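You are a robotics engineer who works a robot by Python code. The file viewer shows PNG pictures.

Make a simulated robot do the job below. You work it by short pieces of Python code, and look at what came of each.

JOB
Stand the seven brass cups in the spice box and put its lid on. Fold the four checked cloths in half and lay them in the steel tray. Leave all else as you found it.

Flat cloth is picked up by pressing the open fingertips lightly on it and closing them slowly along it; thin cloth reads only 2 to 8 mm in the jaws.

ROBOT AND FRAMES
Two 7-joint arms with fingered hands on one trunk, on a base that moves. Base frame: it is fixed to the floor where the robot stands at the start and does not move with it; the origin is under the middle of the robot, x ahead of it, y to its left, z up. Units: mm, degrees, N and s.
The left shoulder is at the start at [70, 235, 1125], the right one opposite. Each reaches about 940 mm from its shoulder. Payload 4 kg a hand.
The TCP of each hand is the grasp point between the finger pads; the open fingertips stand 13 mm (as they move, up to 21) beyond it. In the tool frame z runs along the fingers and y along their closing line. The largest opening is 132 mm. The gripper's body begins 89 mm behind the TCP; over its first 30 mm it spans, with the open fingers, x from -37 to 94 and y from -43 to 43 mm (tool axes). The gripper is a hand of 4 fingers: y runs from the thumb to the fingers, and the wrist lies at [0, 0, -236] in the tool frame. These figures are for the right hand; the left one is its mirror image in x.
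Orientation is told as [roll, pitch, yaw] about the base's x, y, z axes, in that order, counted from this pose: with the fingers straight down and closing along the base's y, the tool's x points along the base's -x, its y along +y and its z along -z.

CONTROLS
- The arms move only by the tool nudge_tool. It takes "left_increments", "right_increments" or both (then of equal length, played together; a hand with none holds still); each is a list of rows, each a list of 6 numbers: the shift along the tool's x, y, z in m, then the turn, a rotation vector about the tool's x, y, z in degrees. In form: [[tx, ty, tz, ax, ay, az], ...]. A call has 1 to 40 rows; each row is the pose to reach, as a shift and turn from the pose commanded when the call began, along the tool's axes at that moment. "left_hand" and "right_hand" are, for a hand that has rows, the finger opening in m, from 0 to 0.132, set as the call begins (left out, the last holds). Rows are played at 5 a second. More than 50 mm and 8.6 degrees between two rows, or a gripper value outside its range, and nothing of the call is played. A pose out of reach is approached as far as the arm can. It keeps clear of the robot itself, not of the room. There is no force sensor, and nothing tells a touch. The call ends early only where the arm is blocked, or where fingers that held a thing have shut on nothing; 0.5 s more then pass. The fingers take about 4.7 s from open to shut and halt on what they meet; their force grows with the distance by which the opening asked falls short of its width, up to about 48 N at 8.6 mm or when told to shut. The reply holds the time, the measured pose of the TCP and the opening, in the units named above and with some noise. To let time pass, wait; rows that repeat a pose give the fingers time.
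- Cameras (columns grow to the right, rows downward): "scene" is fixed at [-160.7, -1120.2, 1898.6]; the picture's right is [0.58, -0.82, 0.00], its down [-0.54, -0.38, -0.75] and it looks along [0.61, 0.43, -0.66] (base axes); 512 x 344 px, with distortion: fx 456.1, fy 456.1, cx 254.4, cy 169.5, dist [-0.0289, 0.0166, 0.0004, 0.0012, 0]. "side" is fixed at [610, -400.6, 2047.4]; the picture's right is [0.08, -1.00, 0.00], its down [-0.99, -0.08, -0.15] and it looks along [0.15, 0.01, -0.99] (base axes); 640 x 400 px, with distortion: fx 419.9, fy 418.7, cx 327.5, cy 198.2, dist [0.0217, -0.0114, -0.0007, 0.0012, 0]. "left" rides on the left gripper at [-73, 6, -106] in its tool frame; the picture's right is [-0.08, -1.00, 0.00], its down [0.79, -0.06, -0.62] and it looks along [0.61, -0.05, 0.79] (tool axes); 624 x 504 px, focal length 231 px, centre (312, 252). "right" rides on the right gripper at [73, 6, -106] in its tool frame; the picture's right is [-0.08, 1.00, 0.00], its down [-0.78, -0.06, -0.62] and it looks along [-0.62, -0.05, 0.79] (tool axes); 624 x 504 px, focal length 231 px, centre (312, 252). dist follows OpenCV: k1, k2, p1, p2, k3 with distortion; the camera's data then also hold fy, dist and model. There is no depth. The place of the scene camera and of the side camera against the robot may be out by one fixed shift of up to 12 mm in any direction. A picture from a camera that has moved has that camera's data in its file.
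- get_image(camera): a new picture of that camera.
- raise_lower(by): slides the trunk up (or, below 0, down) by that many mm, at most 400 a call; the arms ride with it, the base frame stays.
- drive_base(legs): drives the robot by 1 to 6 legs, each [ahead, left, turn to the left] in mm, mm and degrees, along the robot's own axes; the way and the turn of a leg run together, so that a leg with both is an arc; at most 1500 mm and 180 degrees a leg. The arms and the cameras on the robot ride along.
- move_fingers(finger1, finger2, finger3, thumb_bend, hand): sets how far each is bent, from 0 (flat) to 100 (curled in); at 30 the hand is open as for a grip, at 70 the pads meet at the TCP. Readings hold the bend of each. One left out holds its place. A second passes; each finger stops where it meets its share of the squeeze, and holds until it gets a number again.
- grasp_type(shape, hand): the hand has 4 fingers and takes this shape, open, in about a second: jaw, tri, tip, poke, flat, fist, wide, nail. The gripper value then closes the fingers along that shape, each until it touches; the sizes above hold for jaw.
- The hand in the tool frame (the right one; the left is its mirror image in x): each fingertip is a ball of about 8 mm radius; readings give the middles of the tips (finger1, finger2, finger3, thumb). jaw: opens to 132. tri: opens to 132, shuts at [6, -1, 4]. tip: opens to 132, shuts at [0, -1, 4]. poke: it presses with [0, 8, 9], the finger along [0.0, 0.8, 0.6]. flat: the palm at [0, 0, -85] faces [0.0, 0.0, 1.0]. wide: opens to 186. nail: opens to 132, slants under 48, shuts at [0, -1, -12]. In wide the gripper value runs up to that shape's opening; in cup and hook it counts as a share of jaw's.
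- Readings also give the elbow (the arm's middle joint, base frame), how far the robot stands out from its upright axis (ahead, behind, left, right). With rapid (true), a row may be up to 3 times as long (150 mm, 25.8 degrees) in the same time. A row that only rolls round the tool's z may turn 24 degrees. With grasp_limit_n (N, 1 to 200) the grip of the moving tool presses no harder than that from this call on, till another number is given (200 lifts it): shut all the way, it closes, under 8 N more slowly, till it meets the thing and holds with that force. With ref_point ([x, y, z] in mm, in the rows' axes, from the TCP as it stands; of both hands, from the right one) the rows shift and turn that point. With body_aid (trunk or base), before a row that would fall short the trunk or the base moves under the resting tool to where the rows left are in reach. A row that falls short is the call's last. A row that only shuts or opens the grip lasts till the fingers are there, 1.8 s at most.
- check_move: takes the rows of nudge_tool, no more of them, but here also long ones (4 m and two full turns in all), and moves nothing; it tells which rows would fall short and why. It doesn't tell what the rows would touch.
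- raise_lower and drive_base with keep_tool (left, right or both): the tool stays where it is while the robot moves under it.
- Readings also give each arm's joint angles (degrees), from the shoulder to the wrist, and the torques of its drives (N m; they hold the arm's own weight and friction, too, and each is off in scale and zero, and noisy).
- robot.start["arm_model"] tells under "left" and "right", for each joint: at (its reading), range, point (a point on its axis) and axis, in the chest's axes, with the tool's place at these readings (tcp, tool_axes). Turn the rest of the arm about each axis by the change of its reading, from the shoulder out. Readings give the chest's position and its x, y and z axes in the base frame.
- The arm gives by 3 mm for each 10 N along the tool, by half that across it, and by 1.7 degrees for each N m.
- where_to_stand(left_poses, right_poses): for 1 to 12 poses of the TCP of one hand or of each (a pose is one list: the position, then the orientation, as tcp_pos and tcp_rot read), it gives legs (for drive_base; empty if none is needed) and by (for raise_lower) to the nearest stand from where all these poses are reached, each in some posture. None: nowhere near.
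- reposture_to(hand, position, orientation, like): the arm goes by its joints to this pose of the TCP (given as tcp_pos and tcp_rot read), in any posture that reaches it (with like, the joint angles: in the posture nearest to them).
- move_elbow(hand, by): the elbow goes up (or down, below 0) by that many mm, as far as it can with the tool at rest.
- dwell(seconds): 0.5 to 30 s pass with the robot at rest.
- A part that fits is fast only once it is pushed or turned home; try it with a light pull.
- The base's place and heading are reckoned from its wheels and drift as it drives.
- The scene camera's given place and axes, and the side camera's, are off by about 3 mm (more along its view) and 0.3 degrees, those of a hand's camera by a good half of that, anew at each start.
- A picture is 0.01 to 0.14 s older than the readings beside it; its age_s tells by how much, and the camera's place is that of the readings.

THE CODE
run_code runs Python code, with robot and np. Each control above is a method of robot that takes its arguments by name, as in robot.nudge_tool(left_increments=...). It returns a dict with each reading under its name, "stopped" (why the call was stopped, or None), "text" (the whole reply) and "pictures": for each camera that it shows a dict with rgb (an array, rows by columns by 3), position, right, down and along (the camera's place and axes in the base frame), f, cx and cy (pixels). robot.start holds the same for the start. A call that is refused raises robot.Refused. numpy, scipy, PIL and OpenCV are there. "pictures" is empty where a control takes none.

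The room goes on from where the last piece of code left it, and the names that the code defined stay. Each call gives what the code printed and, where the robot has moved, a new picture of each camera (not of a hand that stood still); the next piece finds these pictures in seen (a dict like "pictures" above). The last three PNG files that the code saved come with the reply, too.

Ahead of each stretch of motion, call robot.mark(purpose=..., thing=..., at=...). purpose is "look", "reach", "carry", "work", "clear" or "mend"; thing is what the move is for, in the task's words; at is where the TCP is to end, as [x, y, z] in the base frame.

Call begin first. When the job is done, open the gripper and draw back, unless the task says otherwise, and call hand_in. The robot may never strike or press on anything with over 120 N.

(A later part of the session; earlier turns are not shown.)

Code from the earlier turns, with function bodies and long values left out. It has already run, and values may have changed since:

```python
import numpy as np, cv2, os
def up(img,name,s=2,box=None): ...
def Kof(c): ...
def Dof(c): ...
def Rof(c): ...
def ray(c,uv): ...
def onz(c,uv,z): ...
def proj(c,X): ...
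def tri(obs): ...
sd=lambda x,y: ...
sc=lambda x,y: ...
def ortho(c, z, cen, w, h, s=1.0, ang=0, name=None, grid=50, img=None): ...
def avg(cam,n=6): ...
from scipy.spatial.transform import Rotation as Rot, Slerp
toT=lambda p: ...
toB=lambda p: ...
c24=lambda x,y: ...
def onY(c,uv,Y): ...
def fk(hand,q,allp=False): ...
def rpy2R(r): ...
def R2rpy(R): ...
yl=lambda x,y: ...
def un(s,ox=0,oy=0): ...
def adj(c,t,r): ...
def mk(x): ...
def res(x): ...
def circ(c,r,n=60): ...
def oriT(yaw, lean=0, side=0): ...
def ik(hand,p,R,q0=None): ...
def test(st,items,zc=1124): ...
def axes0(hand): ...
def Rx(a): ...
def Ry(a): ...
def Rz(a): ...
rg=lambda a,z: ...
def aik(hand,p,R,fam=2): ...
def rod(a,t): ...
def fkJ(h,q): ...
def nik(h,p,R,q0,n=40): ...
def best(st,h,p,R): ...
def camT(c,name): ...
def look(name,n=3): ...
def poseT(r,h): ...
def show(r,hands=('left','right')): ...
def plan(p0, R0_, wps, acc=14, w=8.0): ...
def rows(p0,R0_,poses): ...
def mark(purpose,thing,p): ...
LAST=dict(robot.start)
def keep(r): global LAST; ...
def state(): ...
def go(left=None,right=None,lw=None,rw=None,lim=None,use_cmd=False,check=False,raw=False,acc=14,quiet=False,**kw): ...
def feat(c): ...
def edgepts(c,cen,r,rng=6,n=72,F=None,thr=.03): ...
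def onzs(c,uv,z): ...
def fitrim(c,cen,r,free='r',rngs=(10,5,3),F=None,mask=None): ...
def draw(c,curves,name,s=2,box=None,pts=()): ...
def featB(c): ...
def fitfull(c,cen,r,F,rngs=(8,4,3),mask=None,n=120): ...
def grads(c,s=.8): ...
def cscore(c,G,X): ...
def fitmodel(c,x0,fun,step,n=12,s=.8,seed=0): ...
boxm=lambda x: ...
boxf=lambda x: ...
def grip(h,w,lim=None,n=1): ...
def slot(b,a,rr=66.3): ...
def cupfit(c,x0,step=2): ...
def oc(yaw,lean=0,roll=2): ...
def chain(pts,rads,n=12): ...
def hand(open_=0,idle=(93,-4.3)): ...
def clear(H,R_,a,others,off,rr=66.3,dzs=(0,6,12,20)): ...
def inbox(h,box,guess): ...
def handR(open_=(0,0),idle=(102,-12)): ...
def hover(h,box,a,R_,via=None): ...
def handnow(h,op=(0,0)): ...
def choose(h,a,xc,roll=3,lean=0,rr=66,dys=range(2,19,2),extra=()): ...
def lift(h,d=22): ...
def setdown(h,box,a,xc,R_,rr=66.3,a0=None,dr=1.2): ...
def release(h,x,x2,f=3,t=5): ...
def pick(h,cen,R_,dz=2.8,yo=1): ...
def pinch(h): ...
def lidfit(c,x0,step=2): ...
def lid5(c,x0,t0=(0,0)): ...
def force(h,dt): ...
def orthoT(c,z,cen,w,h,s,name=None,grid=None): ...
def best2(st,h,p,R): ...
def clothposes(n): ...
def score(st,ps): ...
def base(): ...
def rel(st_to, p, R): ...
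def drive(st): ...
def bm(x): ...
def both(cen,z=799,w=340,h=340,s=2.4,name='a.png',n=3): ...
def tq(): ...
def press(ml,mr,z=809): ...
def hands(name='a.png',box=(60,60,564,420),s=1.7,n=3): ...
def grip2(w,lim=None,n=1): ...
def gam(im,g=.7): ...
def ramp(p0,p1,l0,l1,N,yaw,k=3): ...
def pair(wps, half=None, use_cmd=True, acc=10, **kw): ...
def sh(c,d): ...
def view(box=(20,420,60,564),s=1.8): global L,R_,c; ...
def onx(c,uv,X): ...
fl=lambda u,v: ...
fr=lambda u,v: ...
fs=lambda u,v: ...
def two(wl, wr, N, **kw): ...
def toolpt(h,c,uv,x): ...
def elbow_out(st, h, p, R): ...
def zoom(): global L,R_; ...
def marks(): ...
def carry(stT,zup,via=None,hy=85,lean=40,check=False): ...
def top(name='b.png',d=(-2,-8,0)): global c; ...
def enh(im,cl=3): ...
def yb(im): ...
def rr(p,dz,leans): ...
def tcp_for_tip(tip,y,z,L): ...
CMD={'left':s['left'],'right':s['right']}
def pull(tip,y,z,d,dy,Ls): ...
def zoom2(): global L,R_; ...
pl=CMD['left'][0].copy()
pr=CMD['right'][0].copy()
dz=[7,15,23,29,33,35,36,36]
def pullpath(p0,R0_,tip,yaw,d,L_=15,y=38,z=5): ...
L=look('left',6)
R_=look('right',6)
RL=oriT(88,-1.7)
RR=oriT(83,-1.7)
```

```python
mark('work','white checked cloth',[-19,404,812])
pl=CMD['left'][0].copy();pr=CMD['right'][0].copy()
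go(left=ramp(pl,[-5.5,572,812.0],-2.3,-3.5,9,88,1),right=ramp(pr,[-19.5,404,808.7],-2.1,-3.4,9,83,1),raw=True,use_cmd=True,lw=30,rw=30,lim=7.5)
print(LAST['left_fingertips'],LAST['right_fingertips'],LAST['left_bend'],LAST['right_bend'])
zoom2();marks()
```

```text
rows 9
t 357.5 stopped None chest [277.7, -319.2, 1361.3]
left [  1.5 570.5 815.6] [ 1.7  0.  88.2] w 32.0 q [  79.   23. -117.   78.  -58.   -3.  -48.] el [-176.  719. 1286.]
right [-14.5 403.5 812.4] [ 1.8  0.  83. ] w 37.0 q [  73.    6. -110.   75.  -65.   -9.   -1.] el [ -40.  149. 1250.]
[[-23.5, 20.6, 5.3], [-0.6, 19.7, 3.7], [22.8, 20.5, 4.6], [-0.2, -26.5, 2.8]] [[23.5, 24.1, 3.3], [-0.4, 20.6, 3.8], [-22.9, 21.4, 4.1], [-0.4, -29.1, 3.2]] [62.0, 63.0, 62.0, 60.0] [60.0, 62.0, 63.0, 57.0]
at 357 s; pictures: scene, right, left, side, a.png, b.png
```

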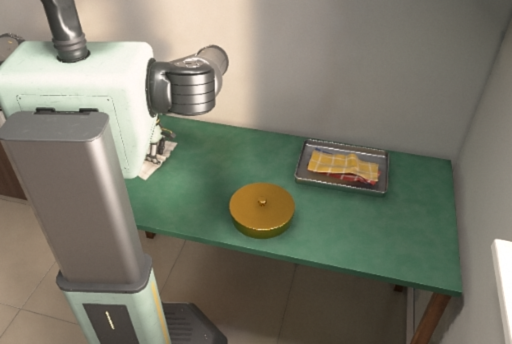

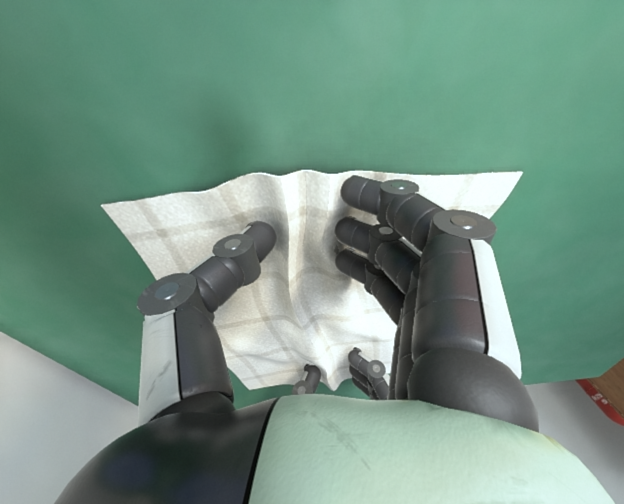

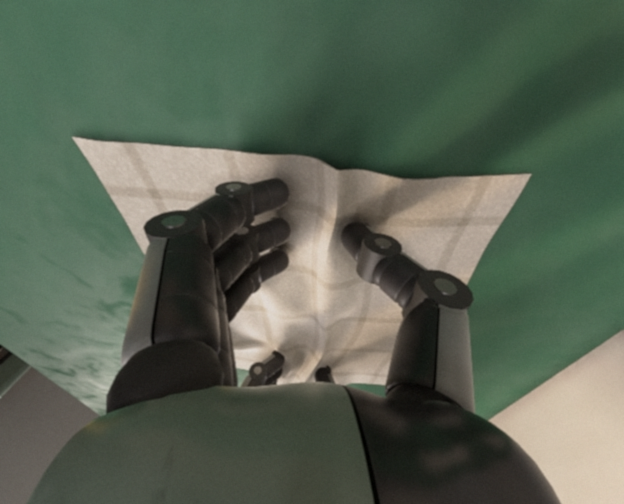

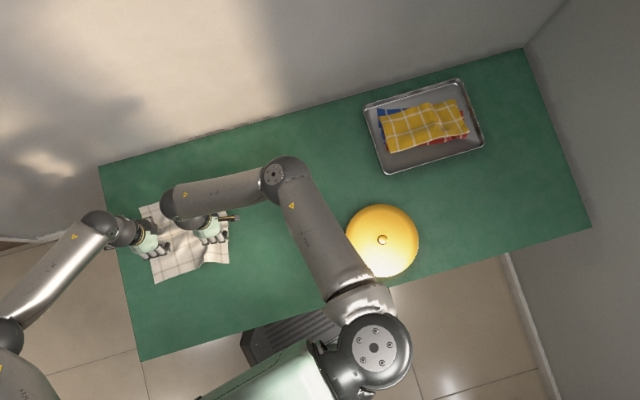

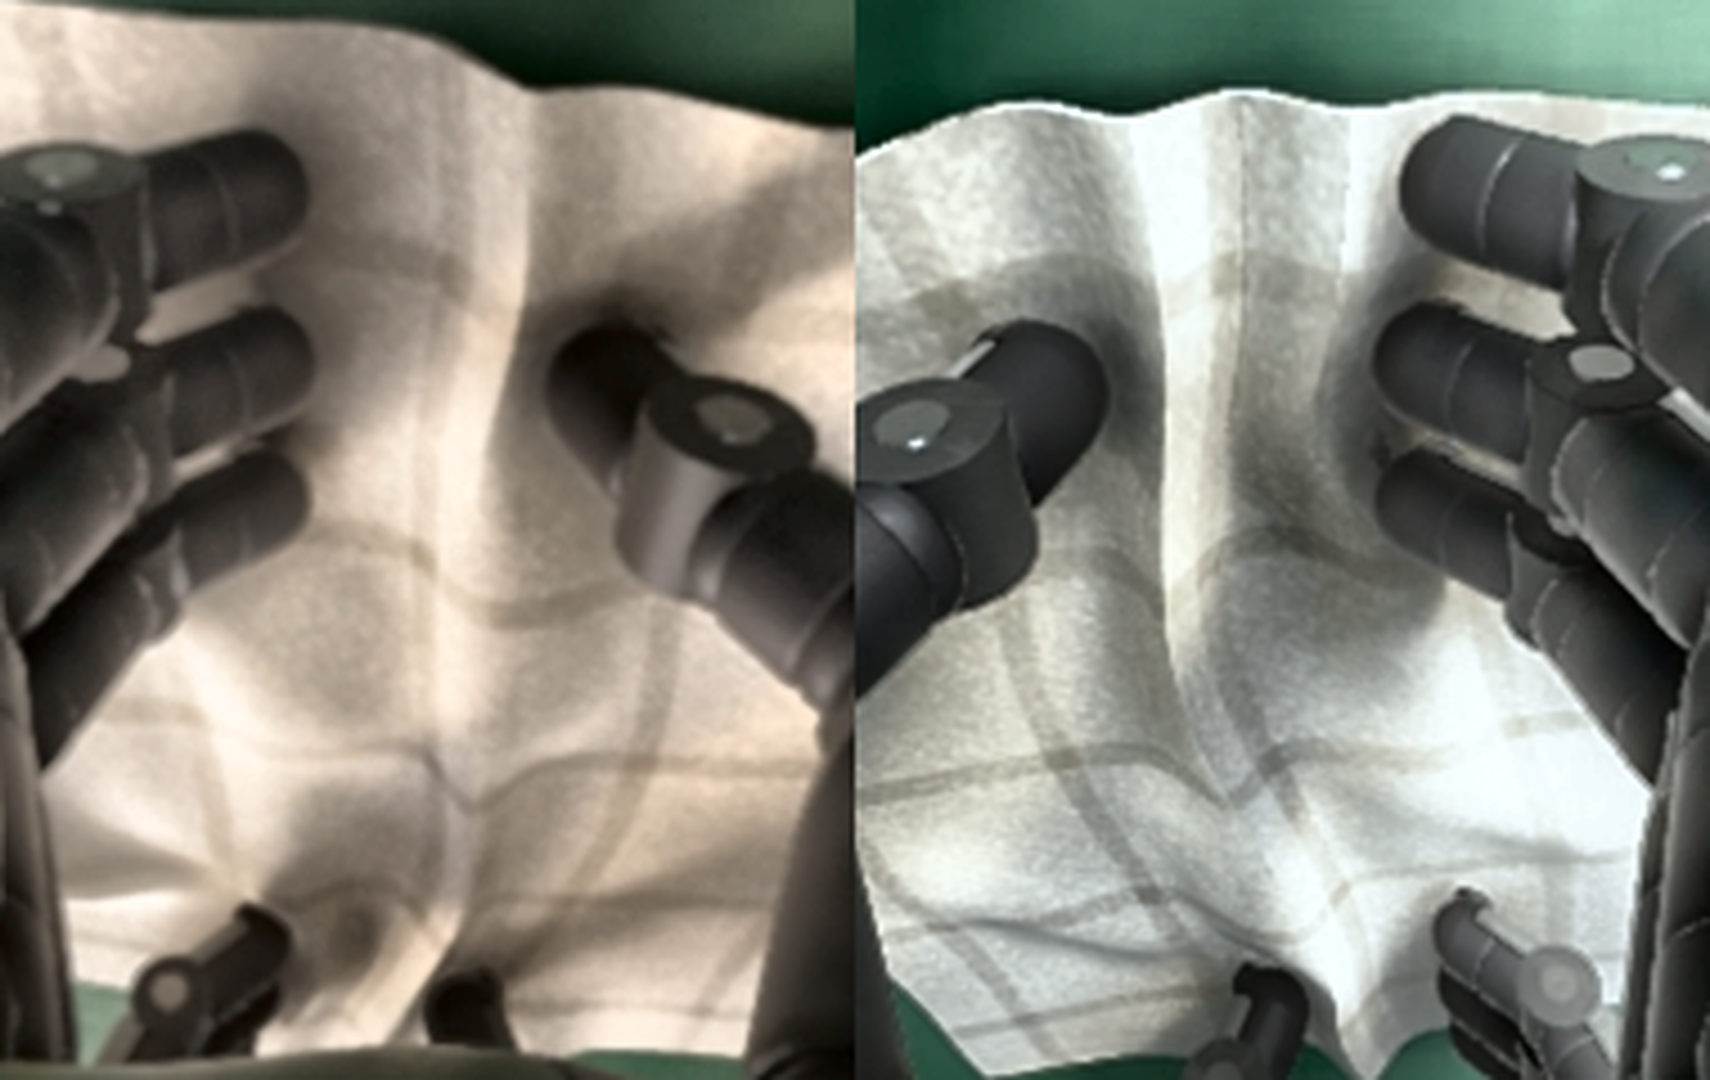

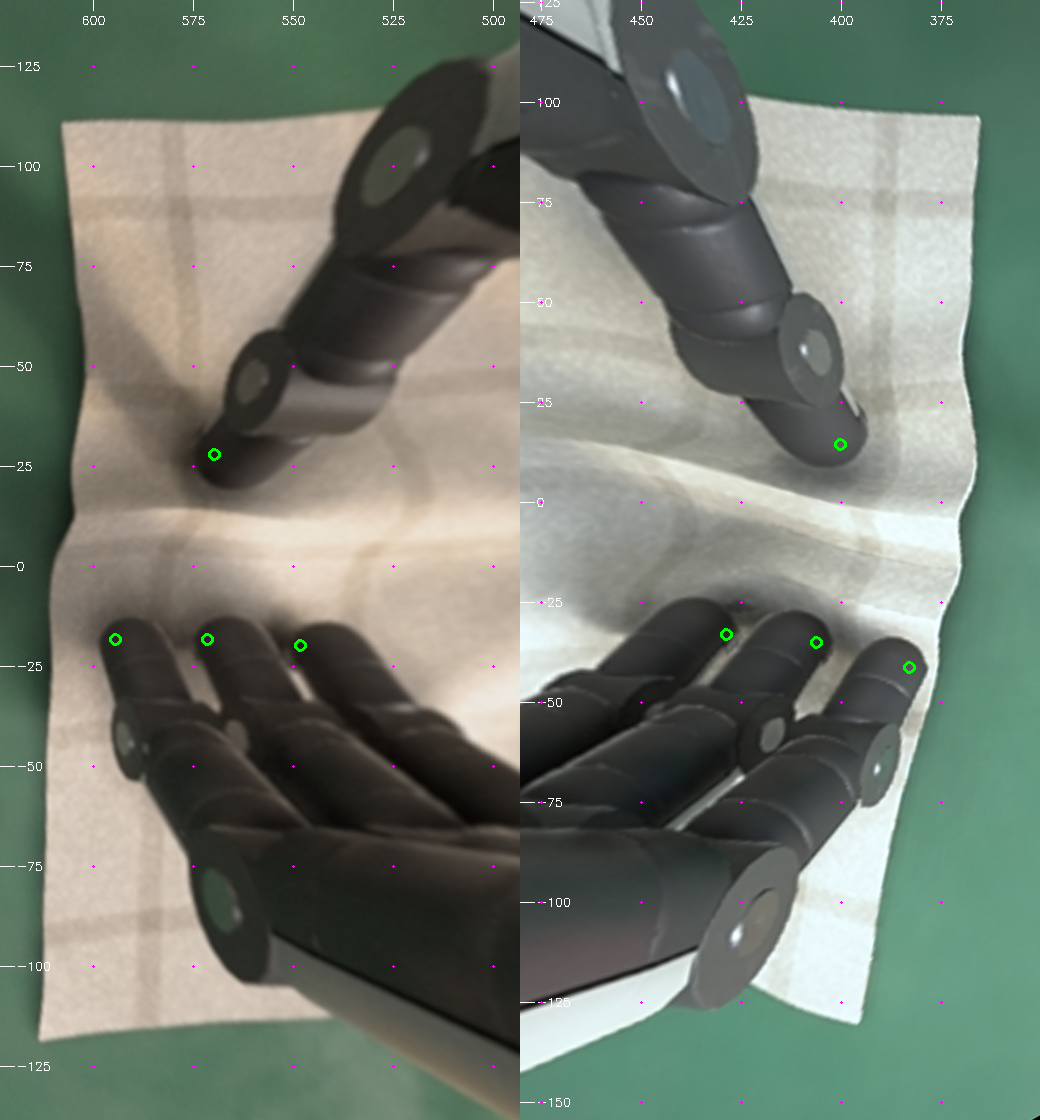

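```python
mark('mend','white checked cloth',[-19,404,812])
pl=CMD['left'][0].copy();pr=CMD['right'][0].copy()
go(left=[([-3,571,818],oriT(88,-3)),([-3,571,823],oriT(88,-2))],right=[([-18,404,815],oriT(83,-3)),([-18,404,820],oriT(83,-2))],raw=True,use_cmd=True,quiet=True)
go(left=[([-4,571,824],oriT(88,-1.5))]*3,right=[([-19,404,821],oriT(83,-1.5))]*3,raw=True,use_cmd=True,lw=52,rw=52,lim=15)
print(LAST['left_fingertips'],LAST['right_fingertips'],LAST['left_bend'],LAST['right_bend'])
zoom2();marks()
```

```text
Traceback (most recent call last):
  File "code183", line 4, in <module>
    go(left=[([-4,571,824],oriT(88,-1.5))]*3,right=[([-19,404,821],oriT(83,-1.5))]*3,raw=True,use_cmd=True,lw=52,rw=52,lim=15)
    ~~^^^^^^^^^^^^^^^^^^^^^^^^^^^^^^^^^^^^^^^^^^^^^^^^^^^^^^^^^^^^^^^^^^^^^^^^^^^^^^^^^^^^^^^^^^^^^^^^^^^^^^^^^^^^^^^^^^^^^^^^
  File "code15", line 15, in go
    ps=list(ps)+[ps[-1]]*(N-len(ps));a[h+'_increments']=np.array(rows(p0,R0_,ps)).round(5).tolist()
                                                                 ~~~~^^^^^^^^^^^
  File "code13", line 42, in rows
    def rows(p0,R0_,poses): return [[*(R0_.T@(p-p0)/1000),*np.degrees(Rot.from_matrix(R0_.T@R).as_rotvec())] for p,R in poses]
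                                              ~^~~
TypeError: unsupported operand type(s) for -: 'list' and 'list'
at 359 s; pictures: scene, right, left, side
```

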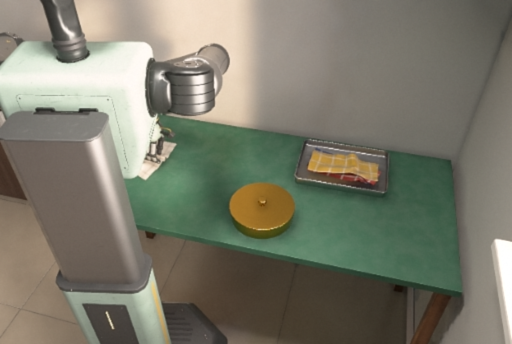

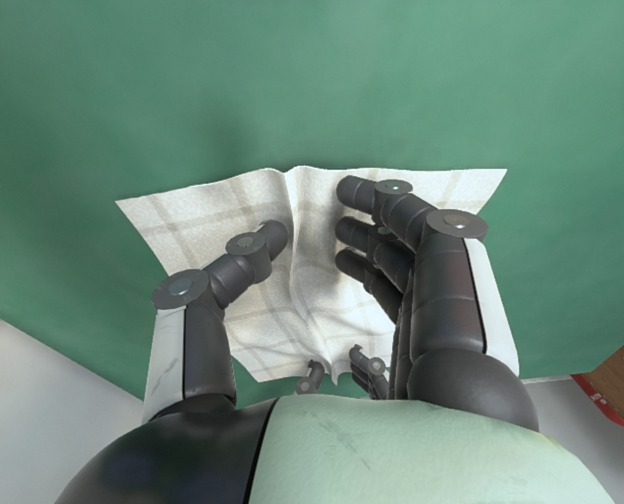

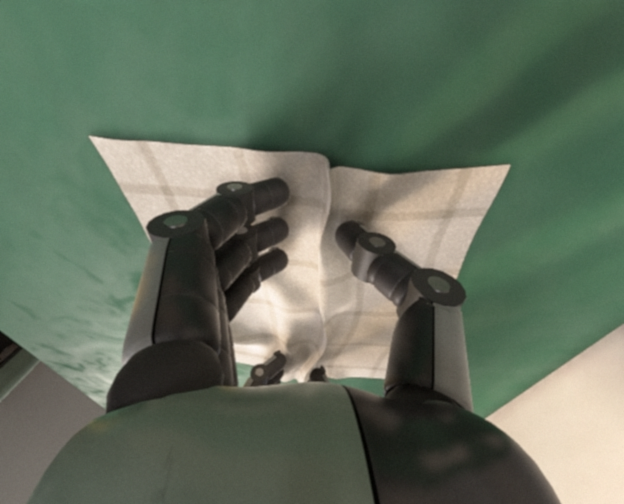

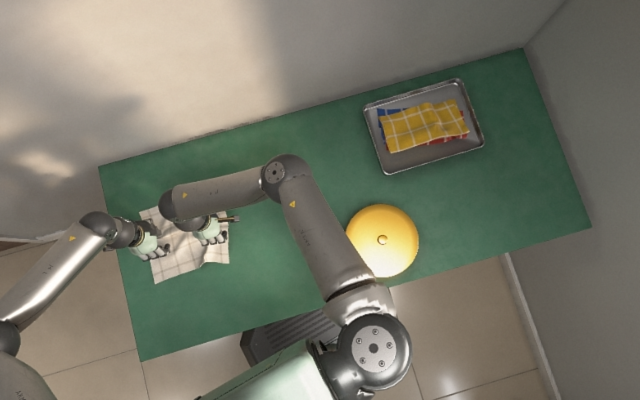

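```python
CMD={h:(np.array(CMD[h][0],float),CMD[h][1]) for h in CMD};show(LAST)
print(LAST['left_fingertips'],LAST['right_fingertips'],LAST['left_bend'],LAST['right_bend'])
zoom2();marks()
```

```text
t 358.5 stopped stopped in row 2 (right hand): the held thing left the tool; the commanded pose is now the measured one chest [277.7, -318.5, 1361.2]
left [ -2.8 570.3 821. ] [ 1.6  0.1 88. ] w 28.7 q [  80.   24. -117.   80.  -59.   -3.  -47.] el [-179.  724. 1289.]
right [-17.4 403.3 820.1] [ 1.6 -0.  83. ] w 27.4 q [  74.    6. -109.   77.  -66.  -10.    0.] el [ -38.  146. 1254.]
[[-22.7, 22.5, 5.2], [-0.4, 21.8, 5.2], [22.5, 22.2, 4.9], [-0.5, -23.8, 3.0]] [[23.2, 23.0, 4.3], [0.4, 22.7, 5.1], [-23.1, 22.0, 4.7], [-0.1, -23.2, 3.3]] [61.0, 61.0, 61.0, 61.0] [61.0, 62.0, 62.0, 62.0]
at 359 s; pictures: a.png, b.png
```

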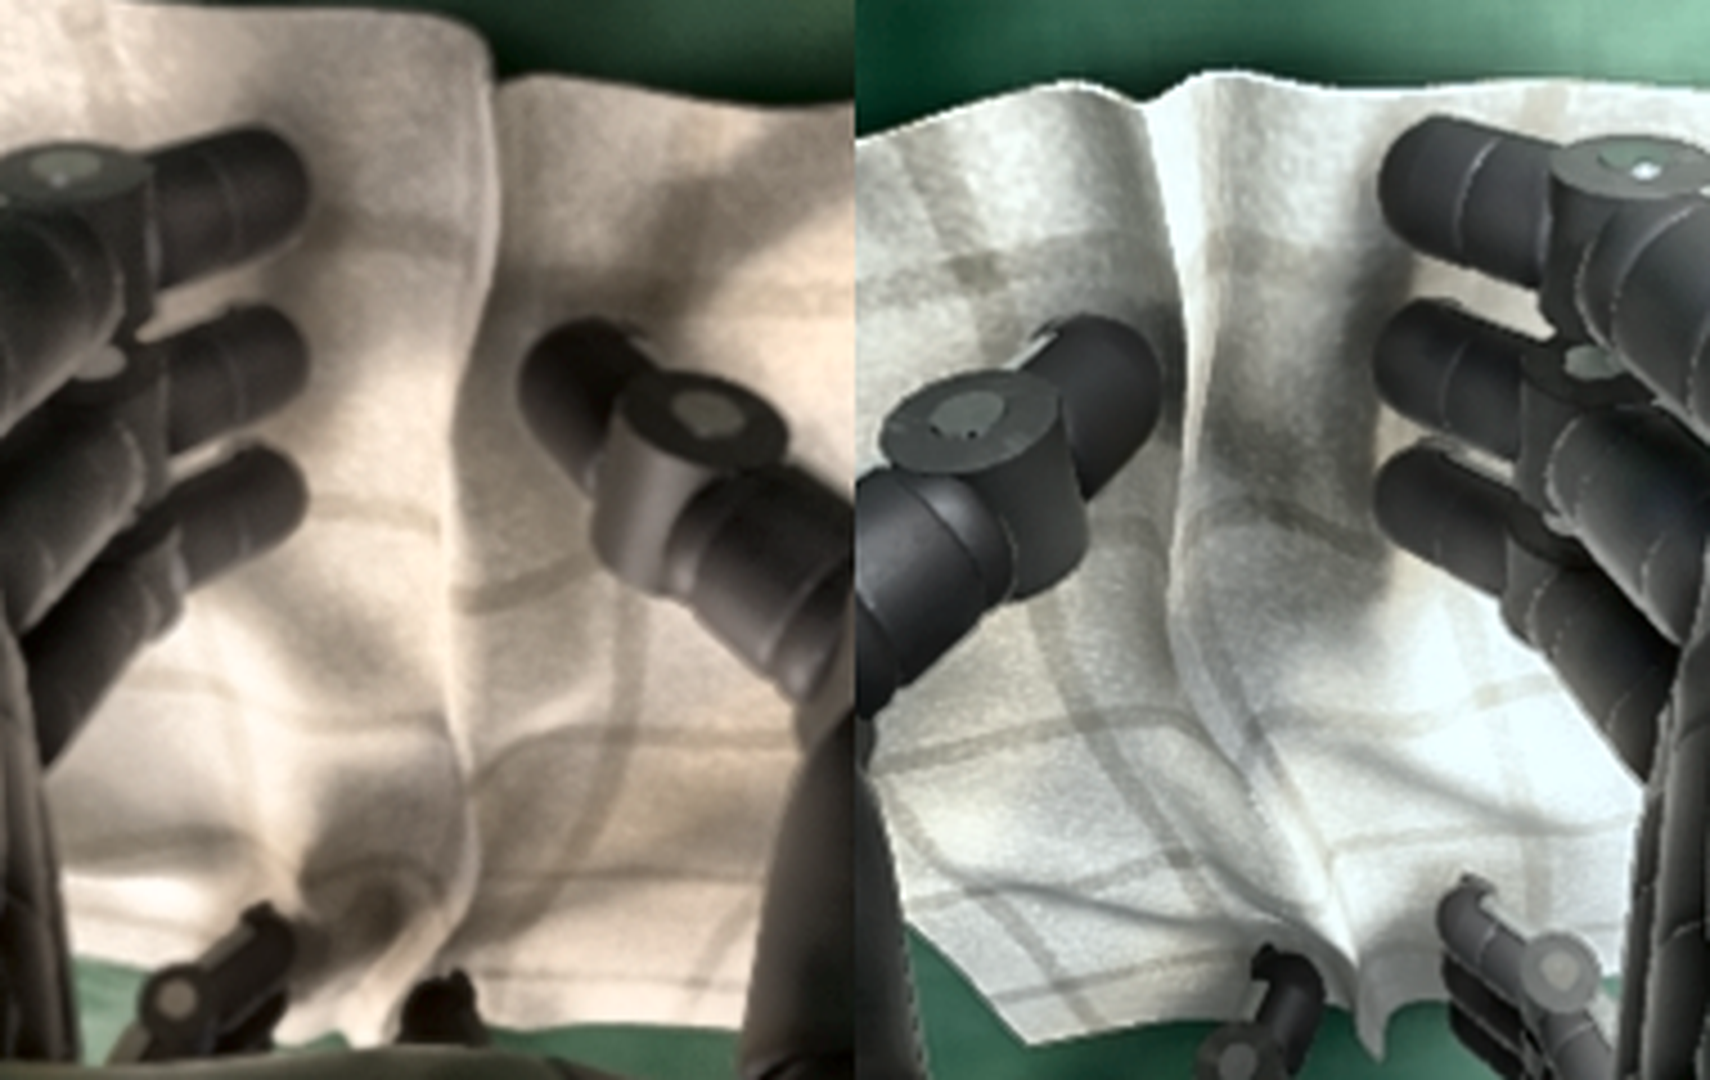

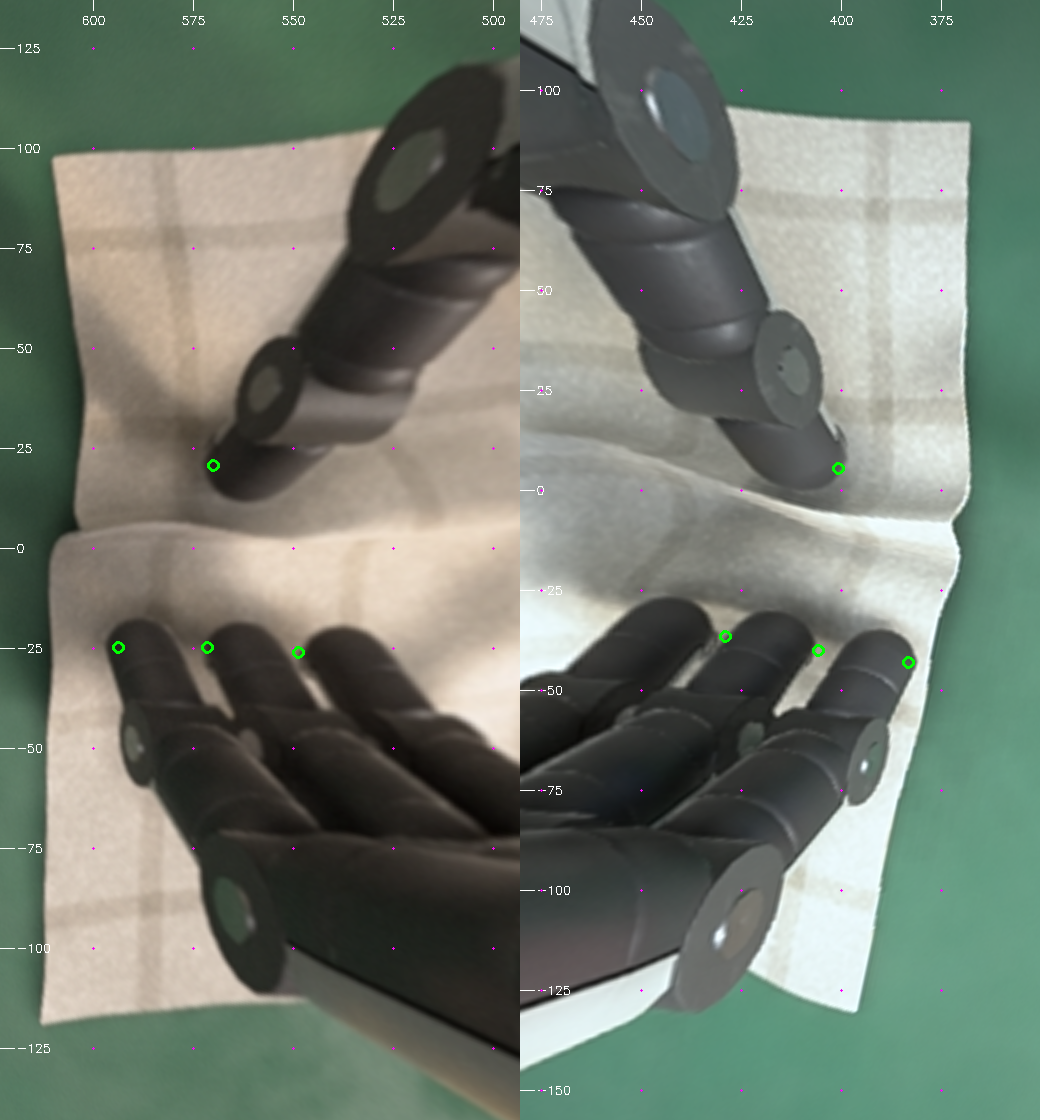

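```python
s=state();CMD={'left':s['left'],'right':s['right']}
A=lambda *x:np.array(x,float)
RL=oriT(88,-1.5);RR=oriT(81,-1.5)
go(left=[(A(-6,571,823),RL),(A(-11,571,823),RL),(A(-14,571,821),RL),(A(-14.5,571,815),RL),(A(-14.5,571,810),RL)],right=[(A(-19,404,820),RR),(A(-22,404,820),RR),(A(-24,404,818),RR),(A(-24,404,812),RR),(A(-24,404,807),RR)],raw=True,use_cmd=True,lw=42,rw=42,lim=20)
print(LAST['left_fingertips'],LAST['right_fingertips'],LAST['left_bend'],LAST['right_bend'])
zoom2();marks()
```

```text
rows 5
t 360.0 stopped None chest [275.1, -321.1, 1361.7]
left [-13.5 570.7 815.5] [ 1.1  0.  88.2] w 42.2 q [  79.   25. -117.   82.  -58.   -5.  -47.] el [-183.  728. 1285.]
right [-23.7 403.6 812.2] [ 1.1  0.  80.9] w 42.2 q [  72.    6. -109.   76.  -65.  -11.    2.] el [ -41.  148. 1246.]
[[-22.2, 29.2, 4.8], [0.7, 29.0, 4.5], [23.4, 29.3, 4.9], [-0.4, -30.2, 3.3]] [[24.3, 29.2, 5.3], [-0.1, 29.0, 4.3], [-23.0, 29.3, 5.3], [0.0, -29.6, 3.4]] [57.0, 57.0, 57.0, 57.0] [57.0, 57.0, 57.0, 57.0]
at 360 s; pictures: scene, right, left, side, a.png, b.png
```

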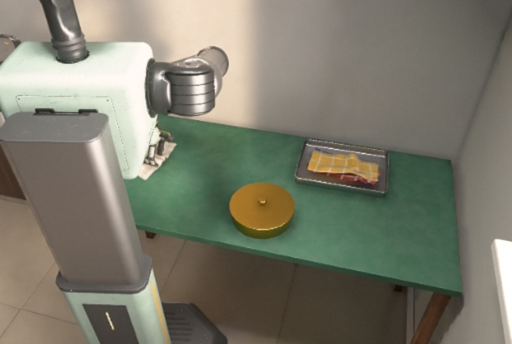

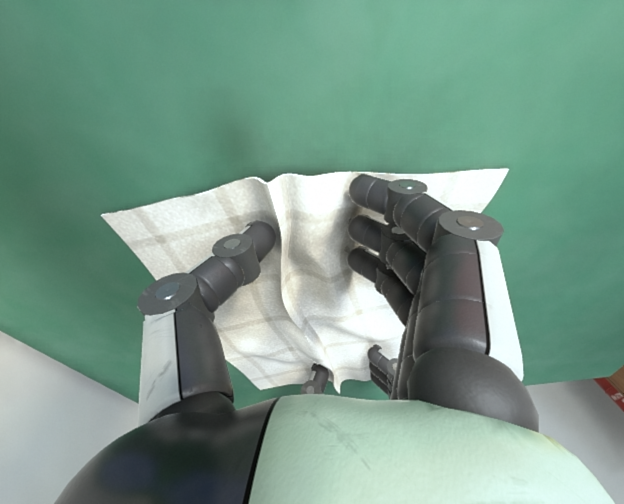

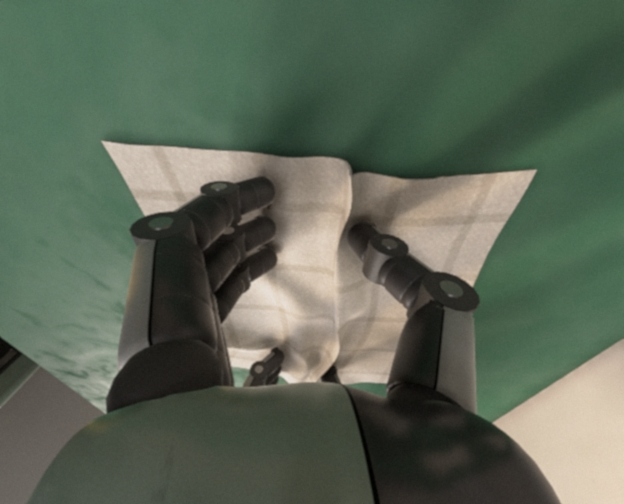

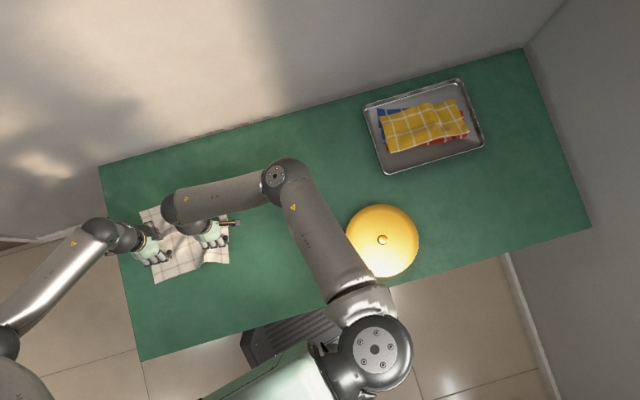

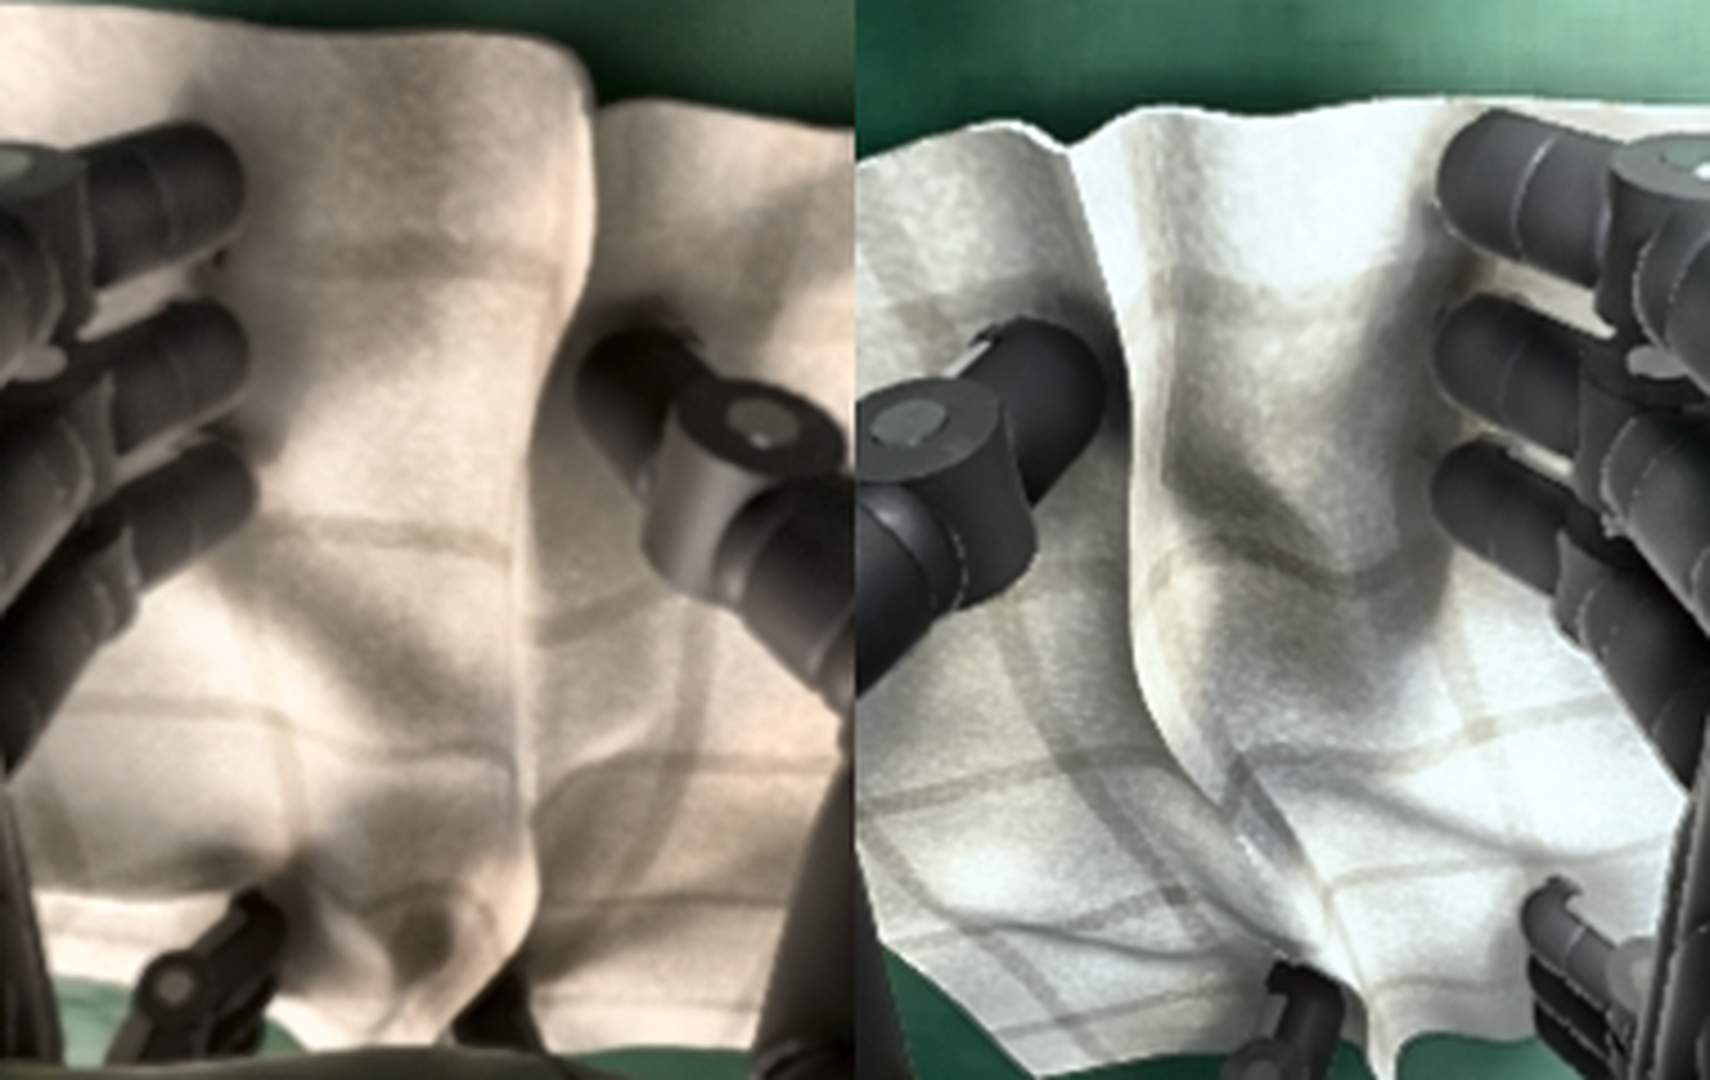

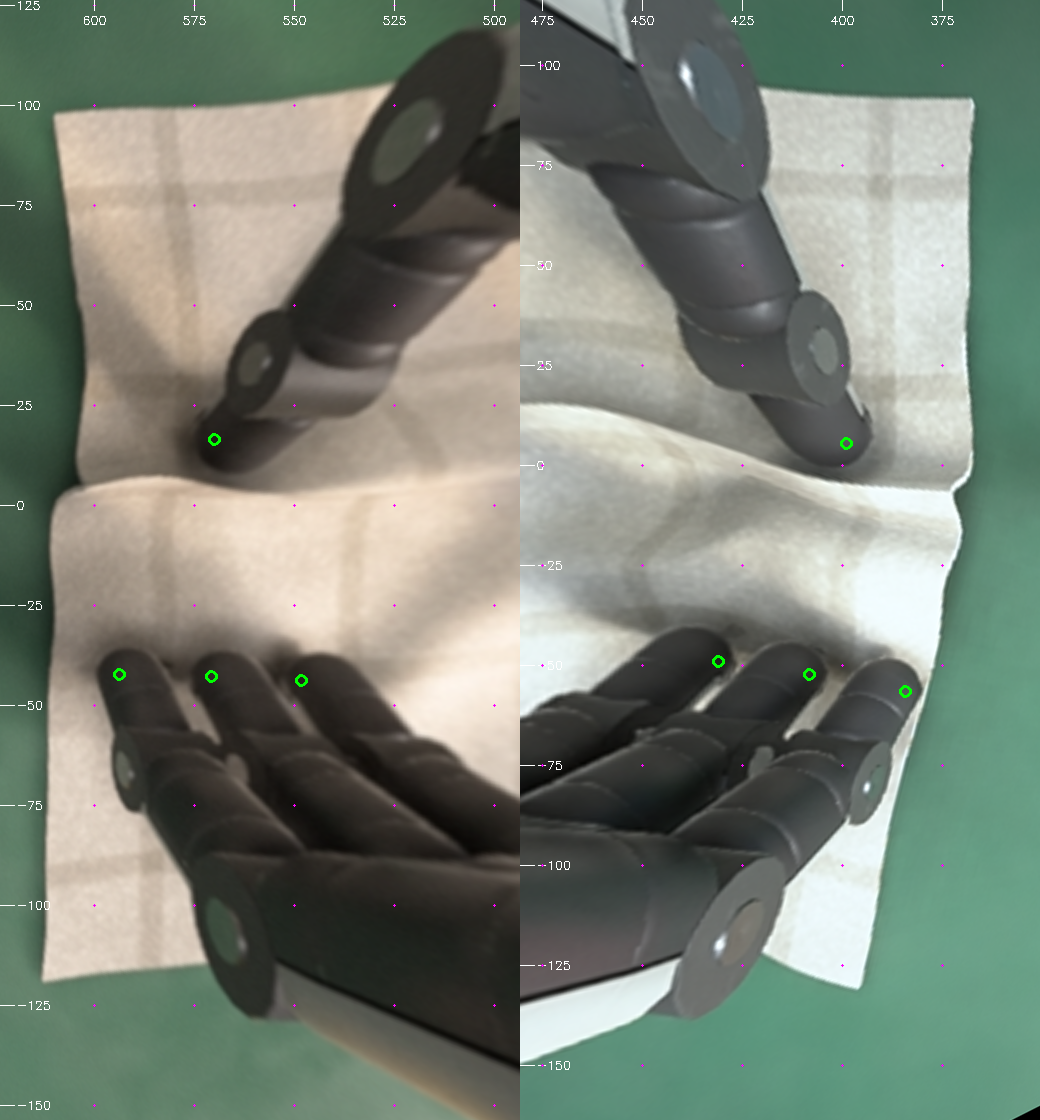

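```python
mark('work','white checked cloth',[-32,405,812])
pl=CMD['left'][0].copy();pr=CMD['right'][0].copy()
go(left=ramp(pl,pl+[-8,0,0],-2.0,-4,5,88,3),right=ramp(pr,pr+[-8,1.2,0],-2.0,-4,5,81,3),raw=True,use_cmd=True,lw=18,rw=18,lim=15)
print(LAST['left_fingertips'],LAST['right_fingertips'],LAST['left_bend'],LAST['right_bend'])
zoom2();marks()
```

```text
rows 5
t 361.5 stopped None chest [276.6, -319.4, 1361.0]
left [-23.  570.4 812.8] [ 3.8  0.1 88.2] w 18.2 q [  79.   24. -117.   81.  -60.   -3.  -47.] el [-182.  726. 1283.]
right [-32.4 405.9 808.9] [ 4.   0.5 81. ] w 17.5 q [  72.    6. -109.   75.  -66.   -8.    1.] el [ -43.  151. 1243.]
[[-22.3, 13.4, 2.9], [0.2, 12.9, 2.9], [23.5, 11.6, 3.3], [-0.3, -8.3, -1.6]] [[23.3, 12.1, 2.2], [-0.3, 11.4, 2.6], [-22.4, 10.3, 2.1], [-0.3, -8.2, -0.5]] [68.0, 68.0, 69.0, 66.0] [69.0, 69.0, 69.0, 67.0]
at 362 s; pictures: scene, right, left, side, a.png, b.png
```

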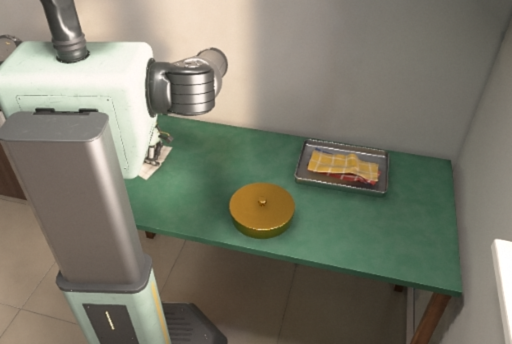

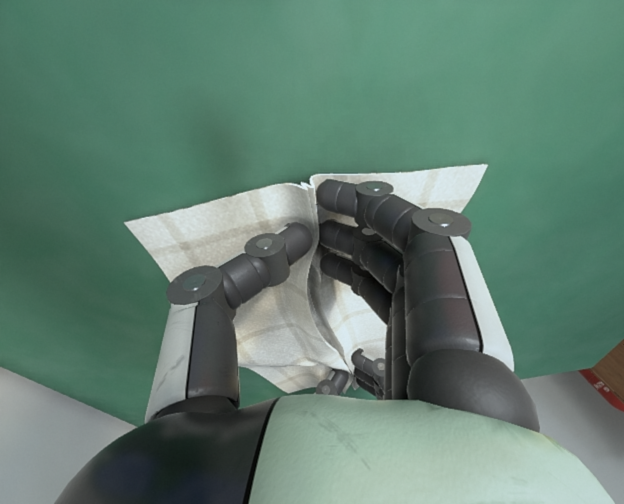

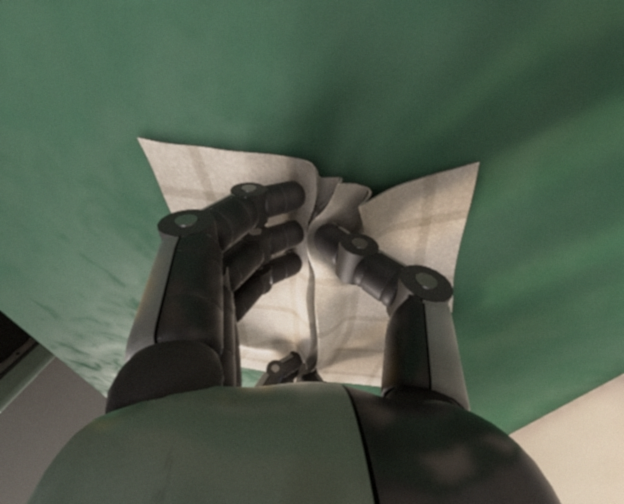

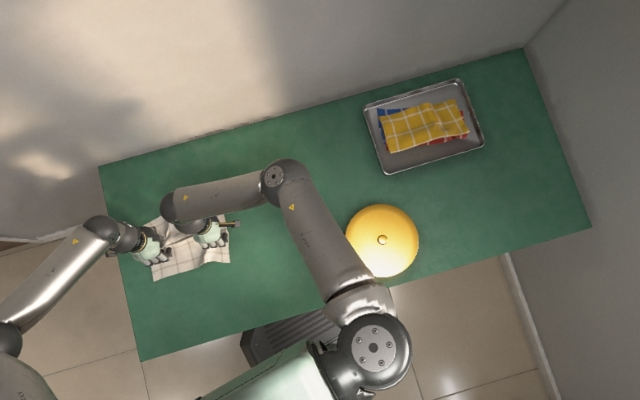

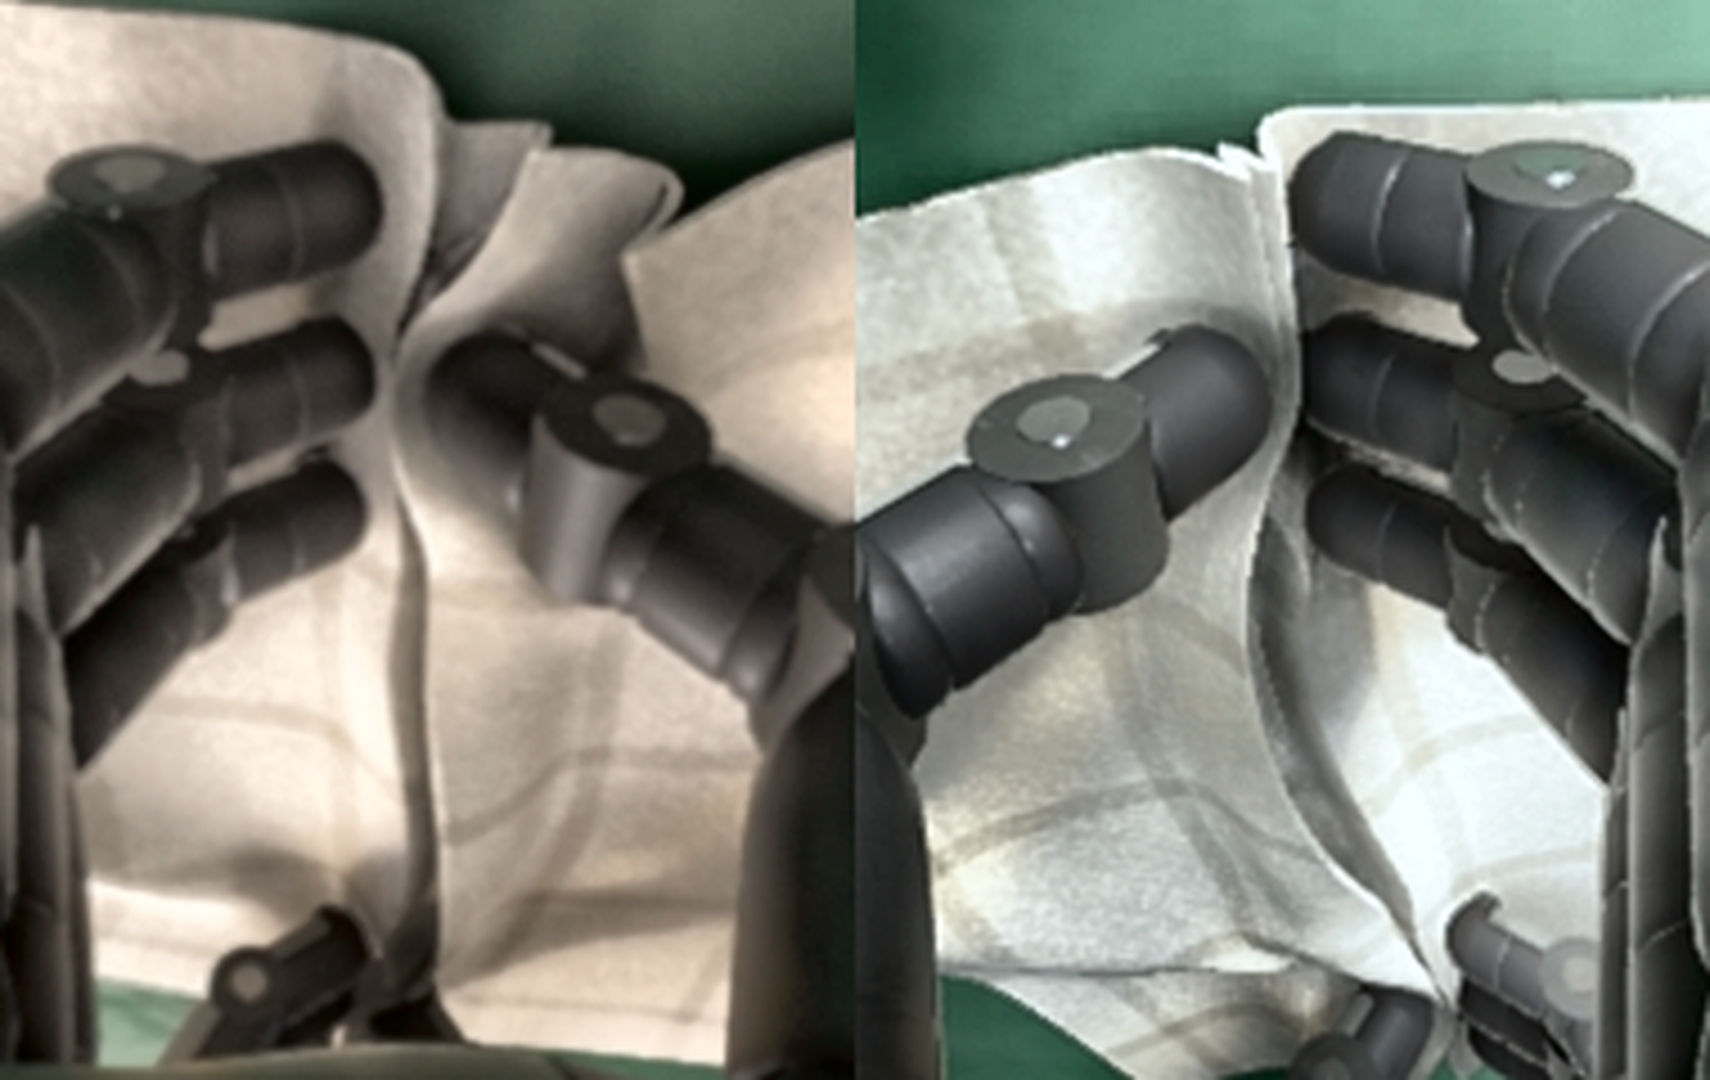

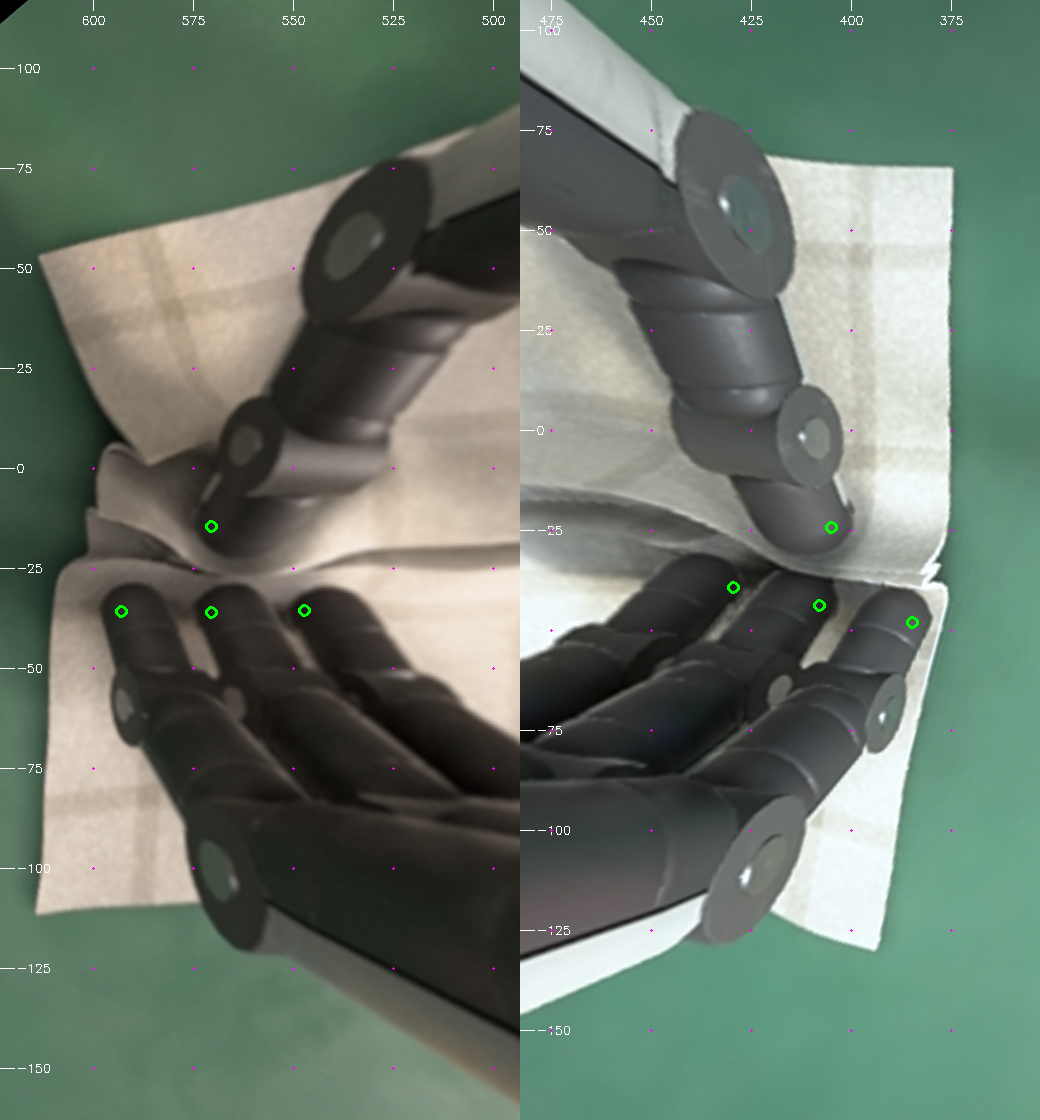

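```python
pl=CMD['left'][0].copy();pr=CMD['right'][0].copy()
go(left=[(A(-23,571,z),oriT(88,l)) for z,l in((809.3,-7),(809,-9),(809.3,-9),(809.6,-9))],right=[(A(-32.4,405.4,z),oriT(81,l)) for z,l in((806.3,-6),(806.3,-7.5),(806.6,-7.5),(807,-7.5))],raw=True,use_cmd=True,lw=0,rw=0,lim=15)
print(LAST['left_fingertips'],LAST['right_fingertips'],LAST['left_bend'],LAST['right_bend'])
zoom2();marks()
```

```text
rows 4
t 362.8 stopped None chest [277.1, -319.4, 1361.2]
left [-21.  570.2 813.2] [ 8.6  0.3 88.2] w 10.9 q [  78.   21. -117.   74.  -63.    4.  -49.] el [-170.  707. 1281.]
right [-30.4 405.7 810.6] [ 7.2  1.  81. ] w 7.6 q [  72.    5. -108.   71.  -67.   -4.   -1.] el [ -43.  154. 1243.]
[[-22.4, 8.0, 3.4], [0.1, 13.0, 5.4], [23.8, 8.0, 2.7], [0.2, -7.2, -0.2]] [[23.1, 6.2, 3.4], [-0.7, 12.3, 4.6], [-23.6, 5.3, 2.2], [0.0, -7.0, 0.1]] [71.0, 68.0, 70.0, 68.0] [71.0, 68.0, 71.0, 69.0]
at 363 s; pictures: scene, right, left, side, a.png, b.png
```

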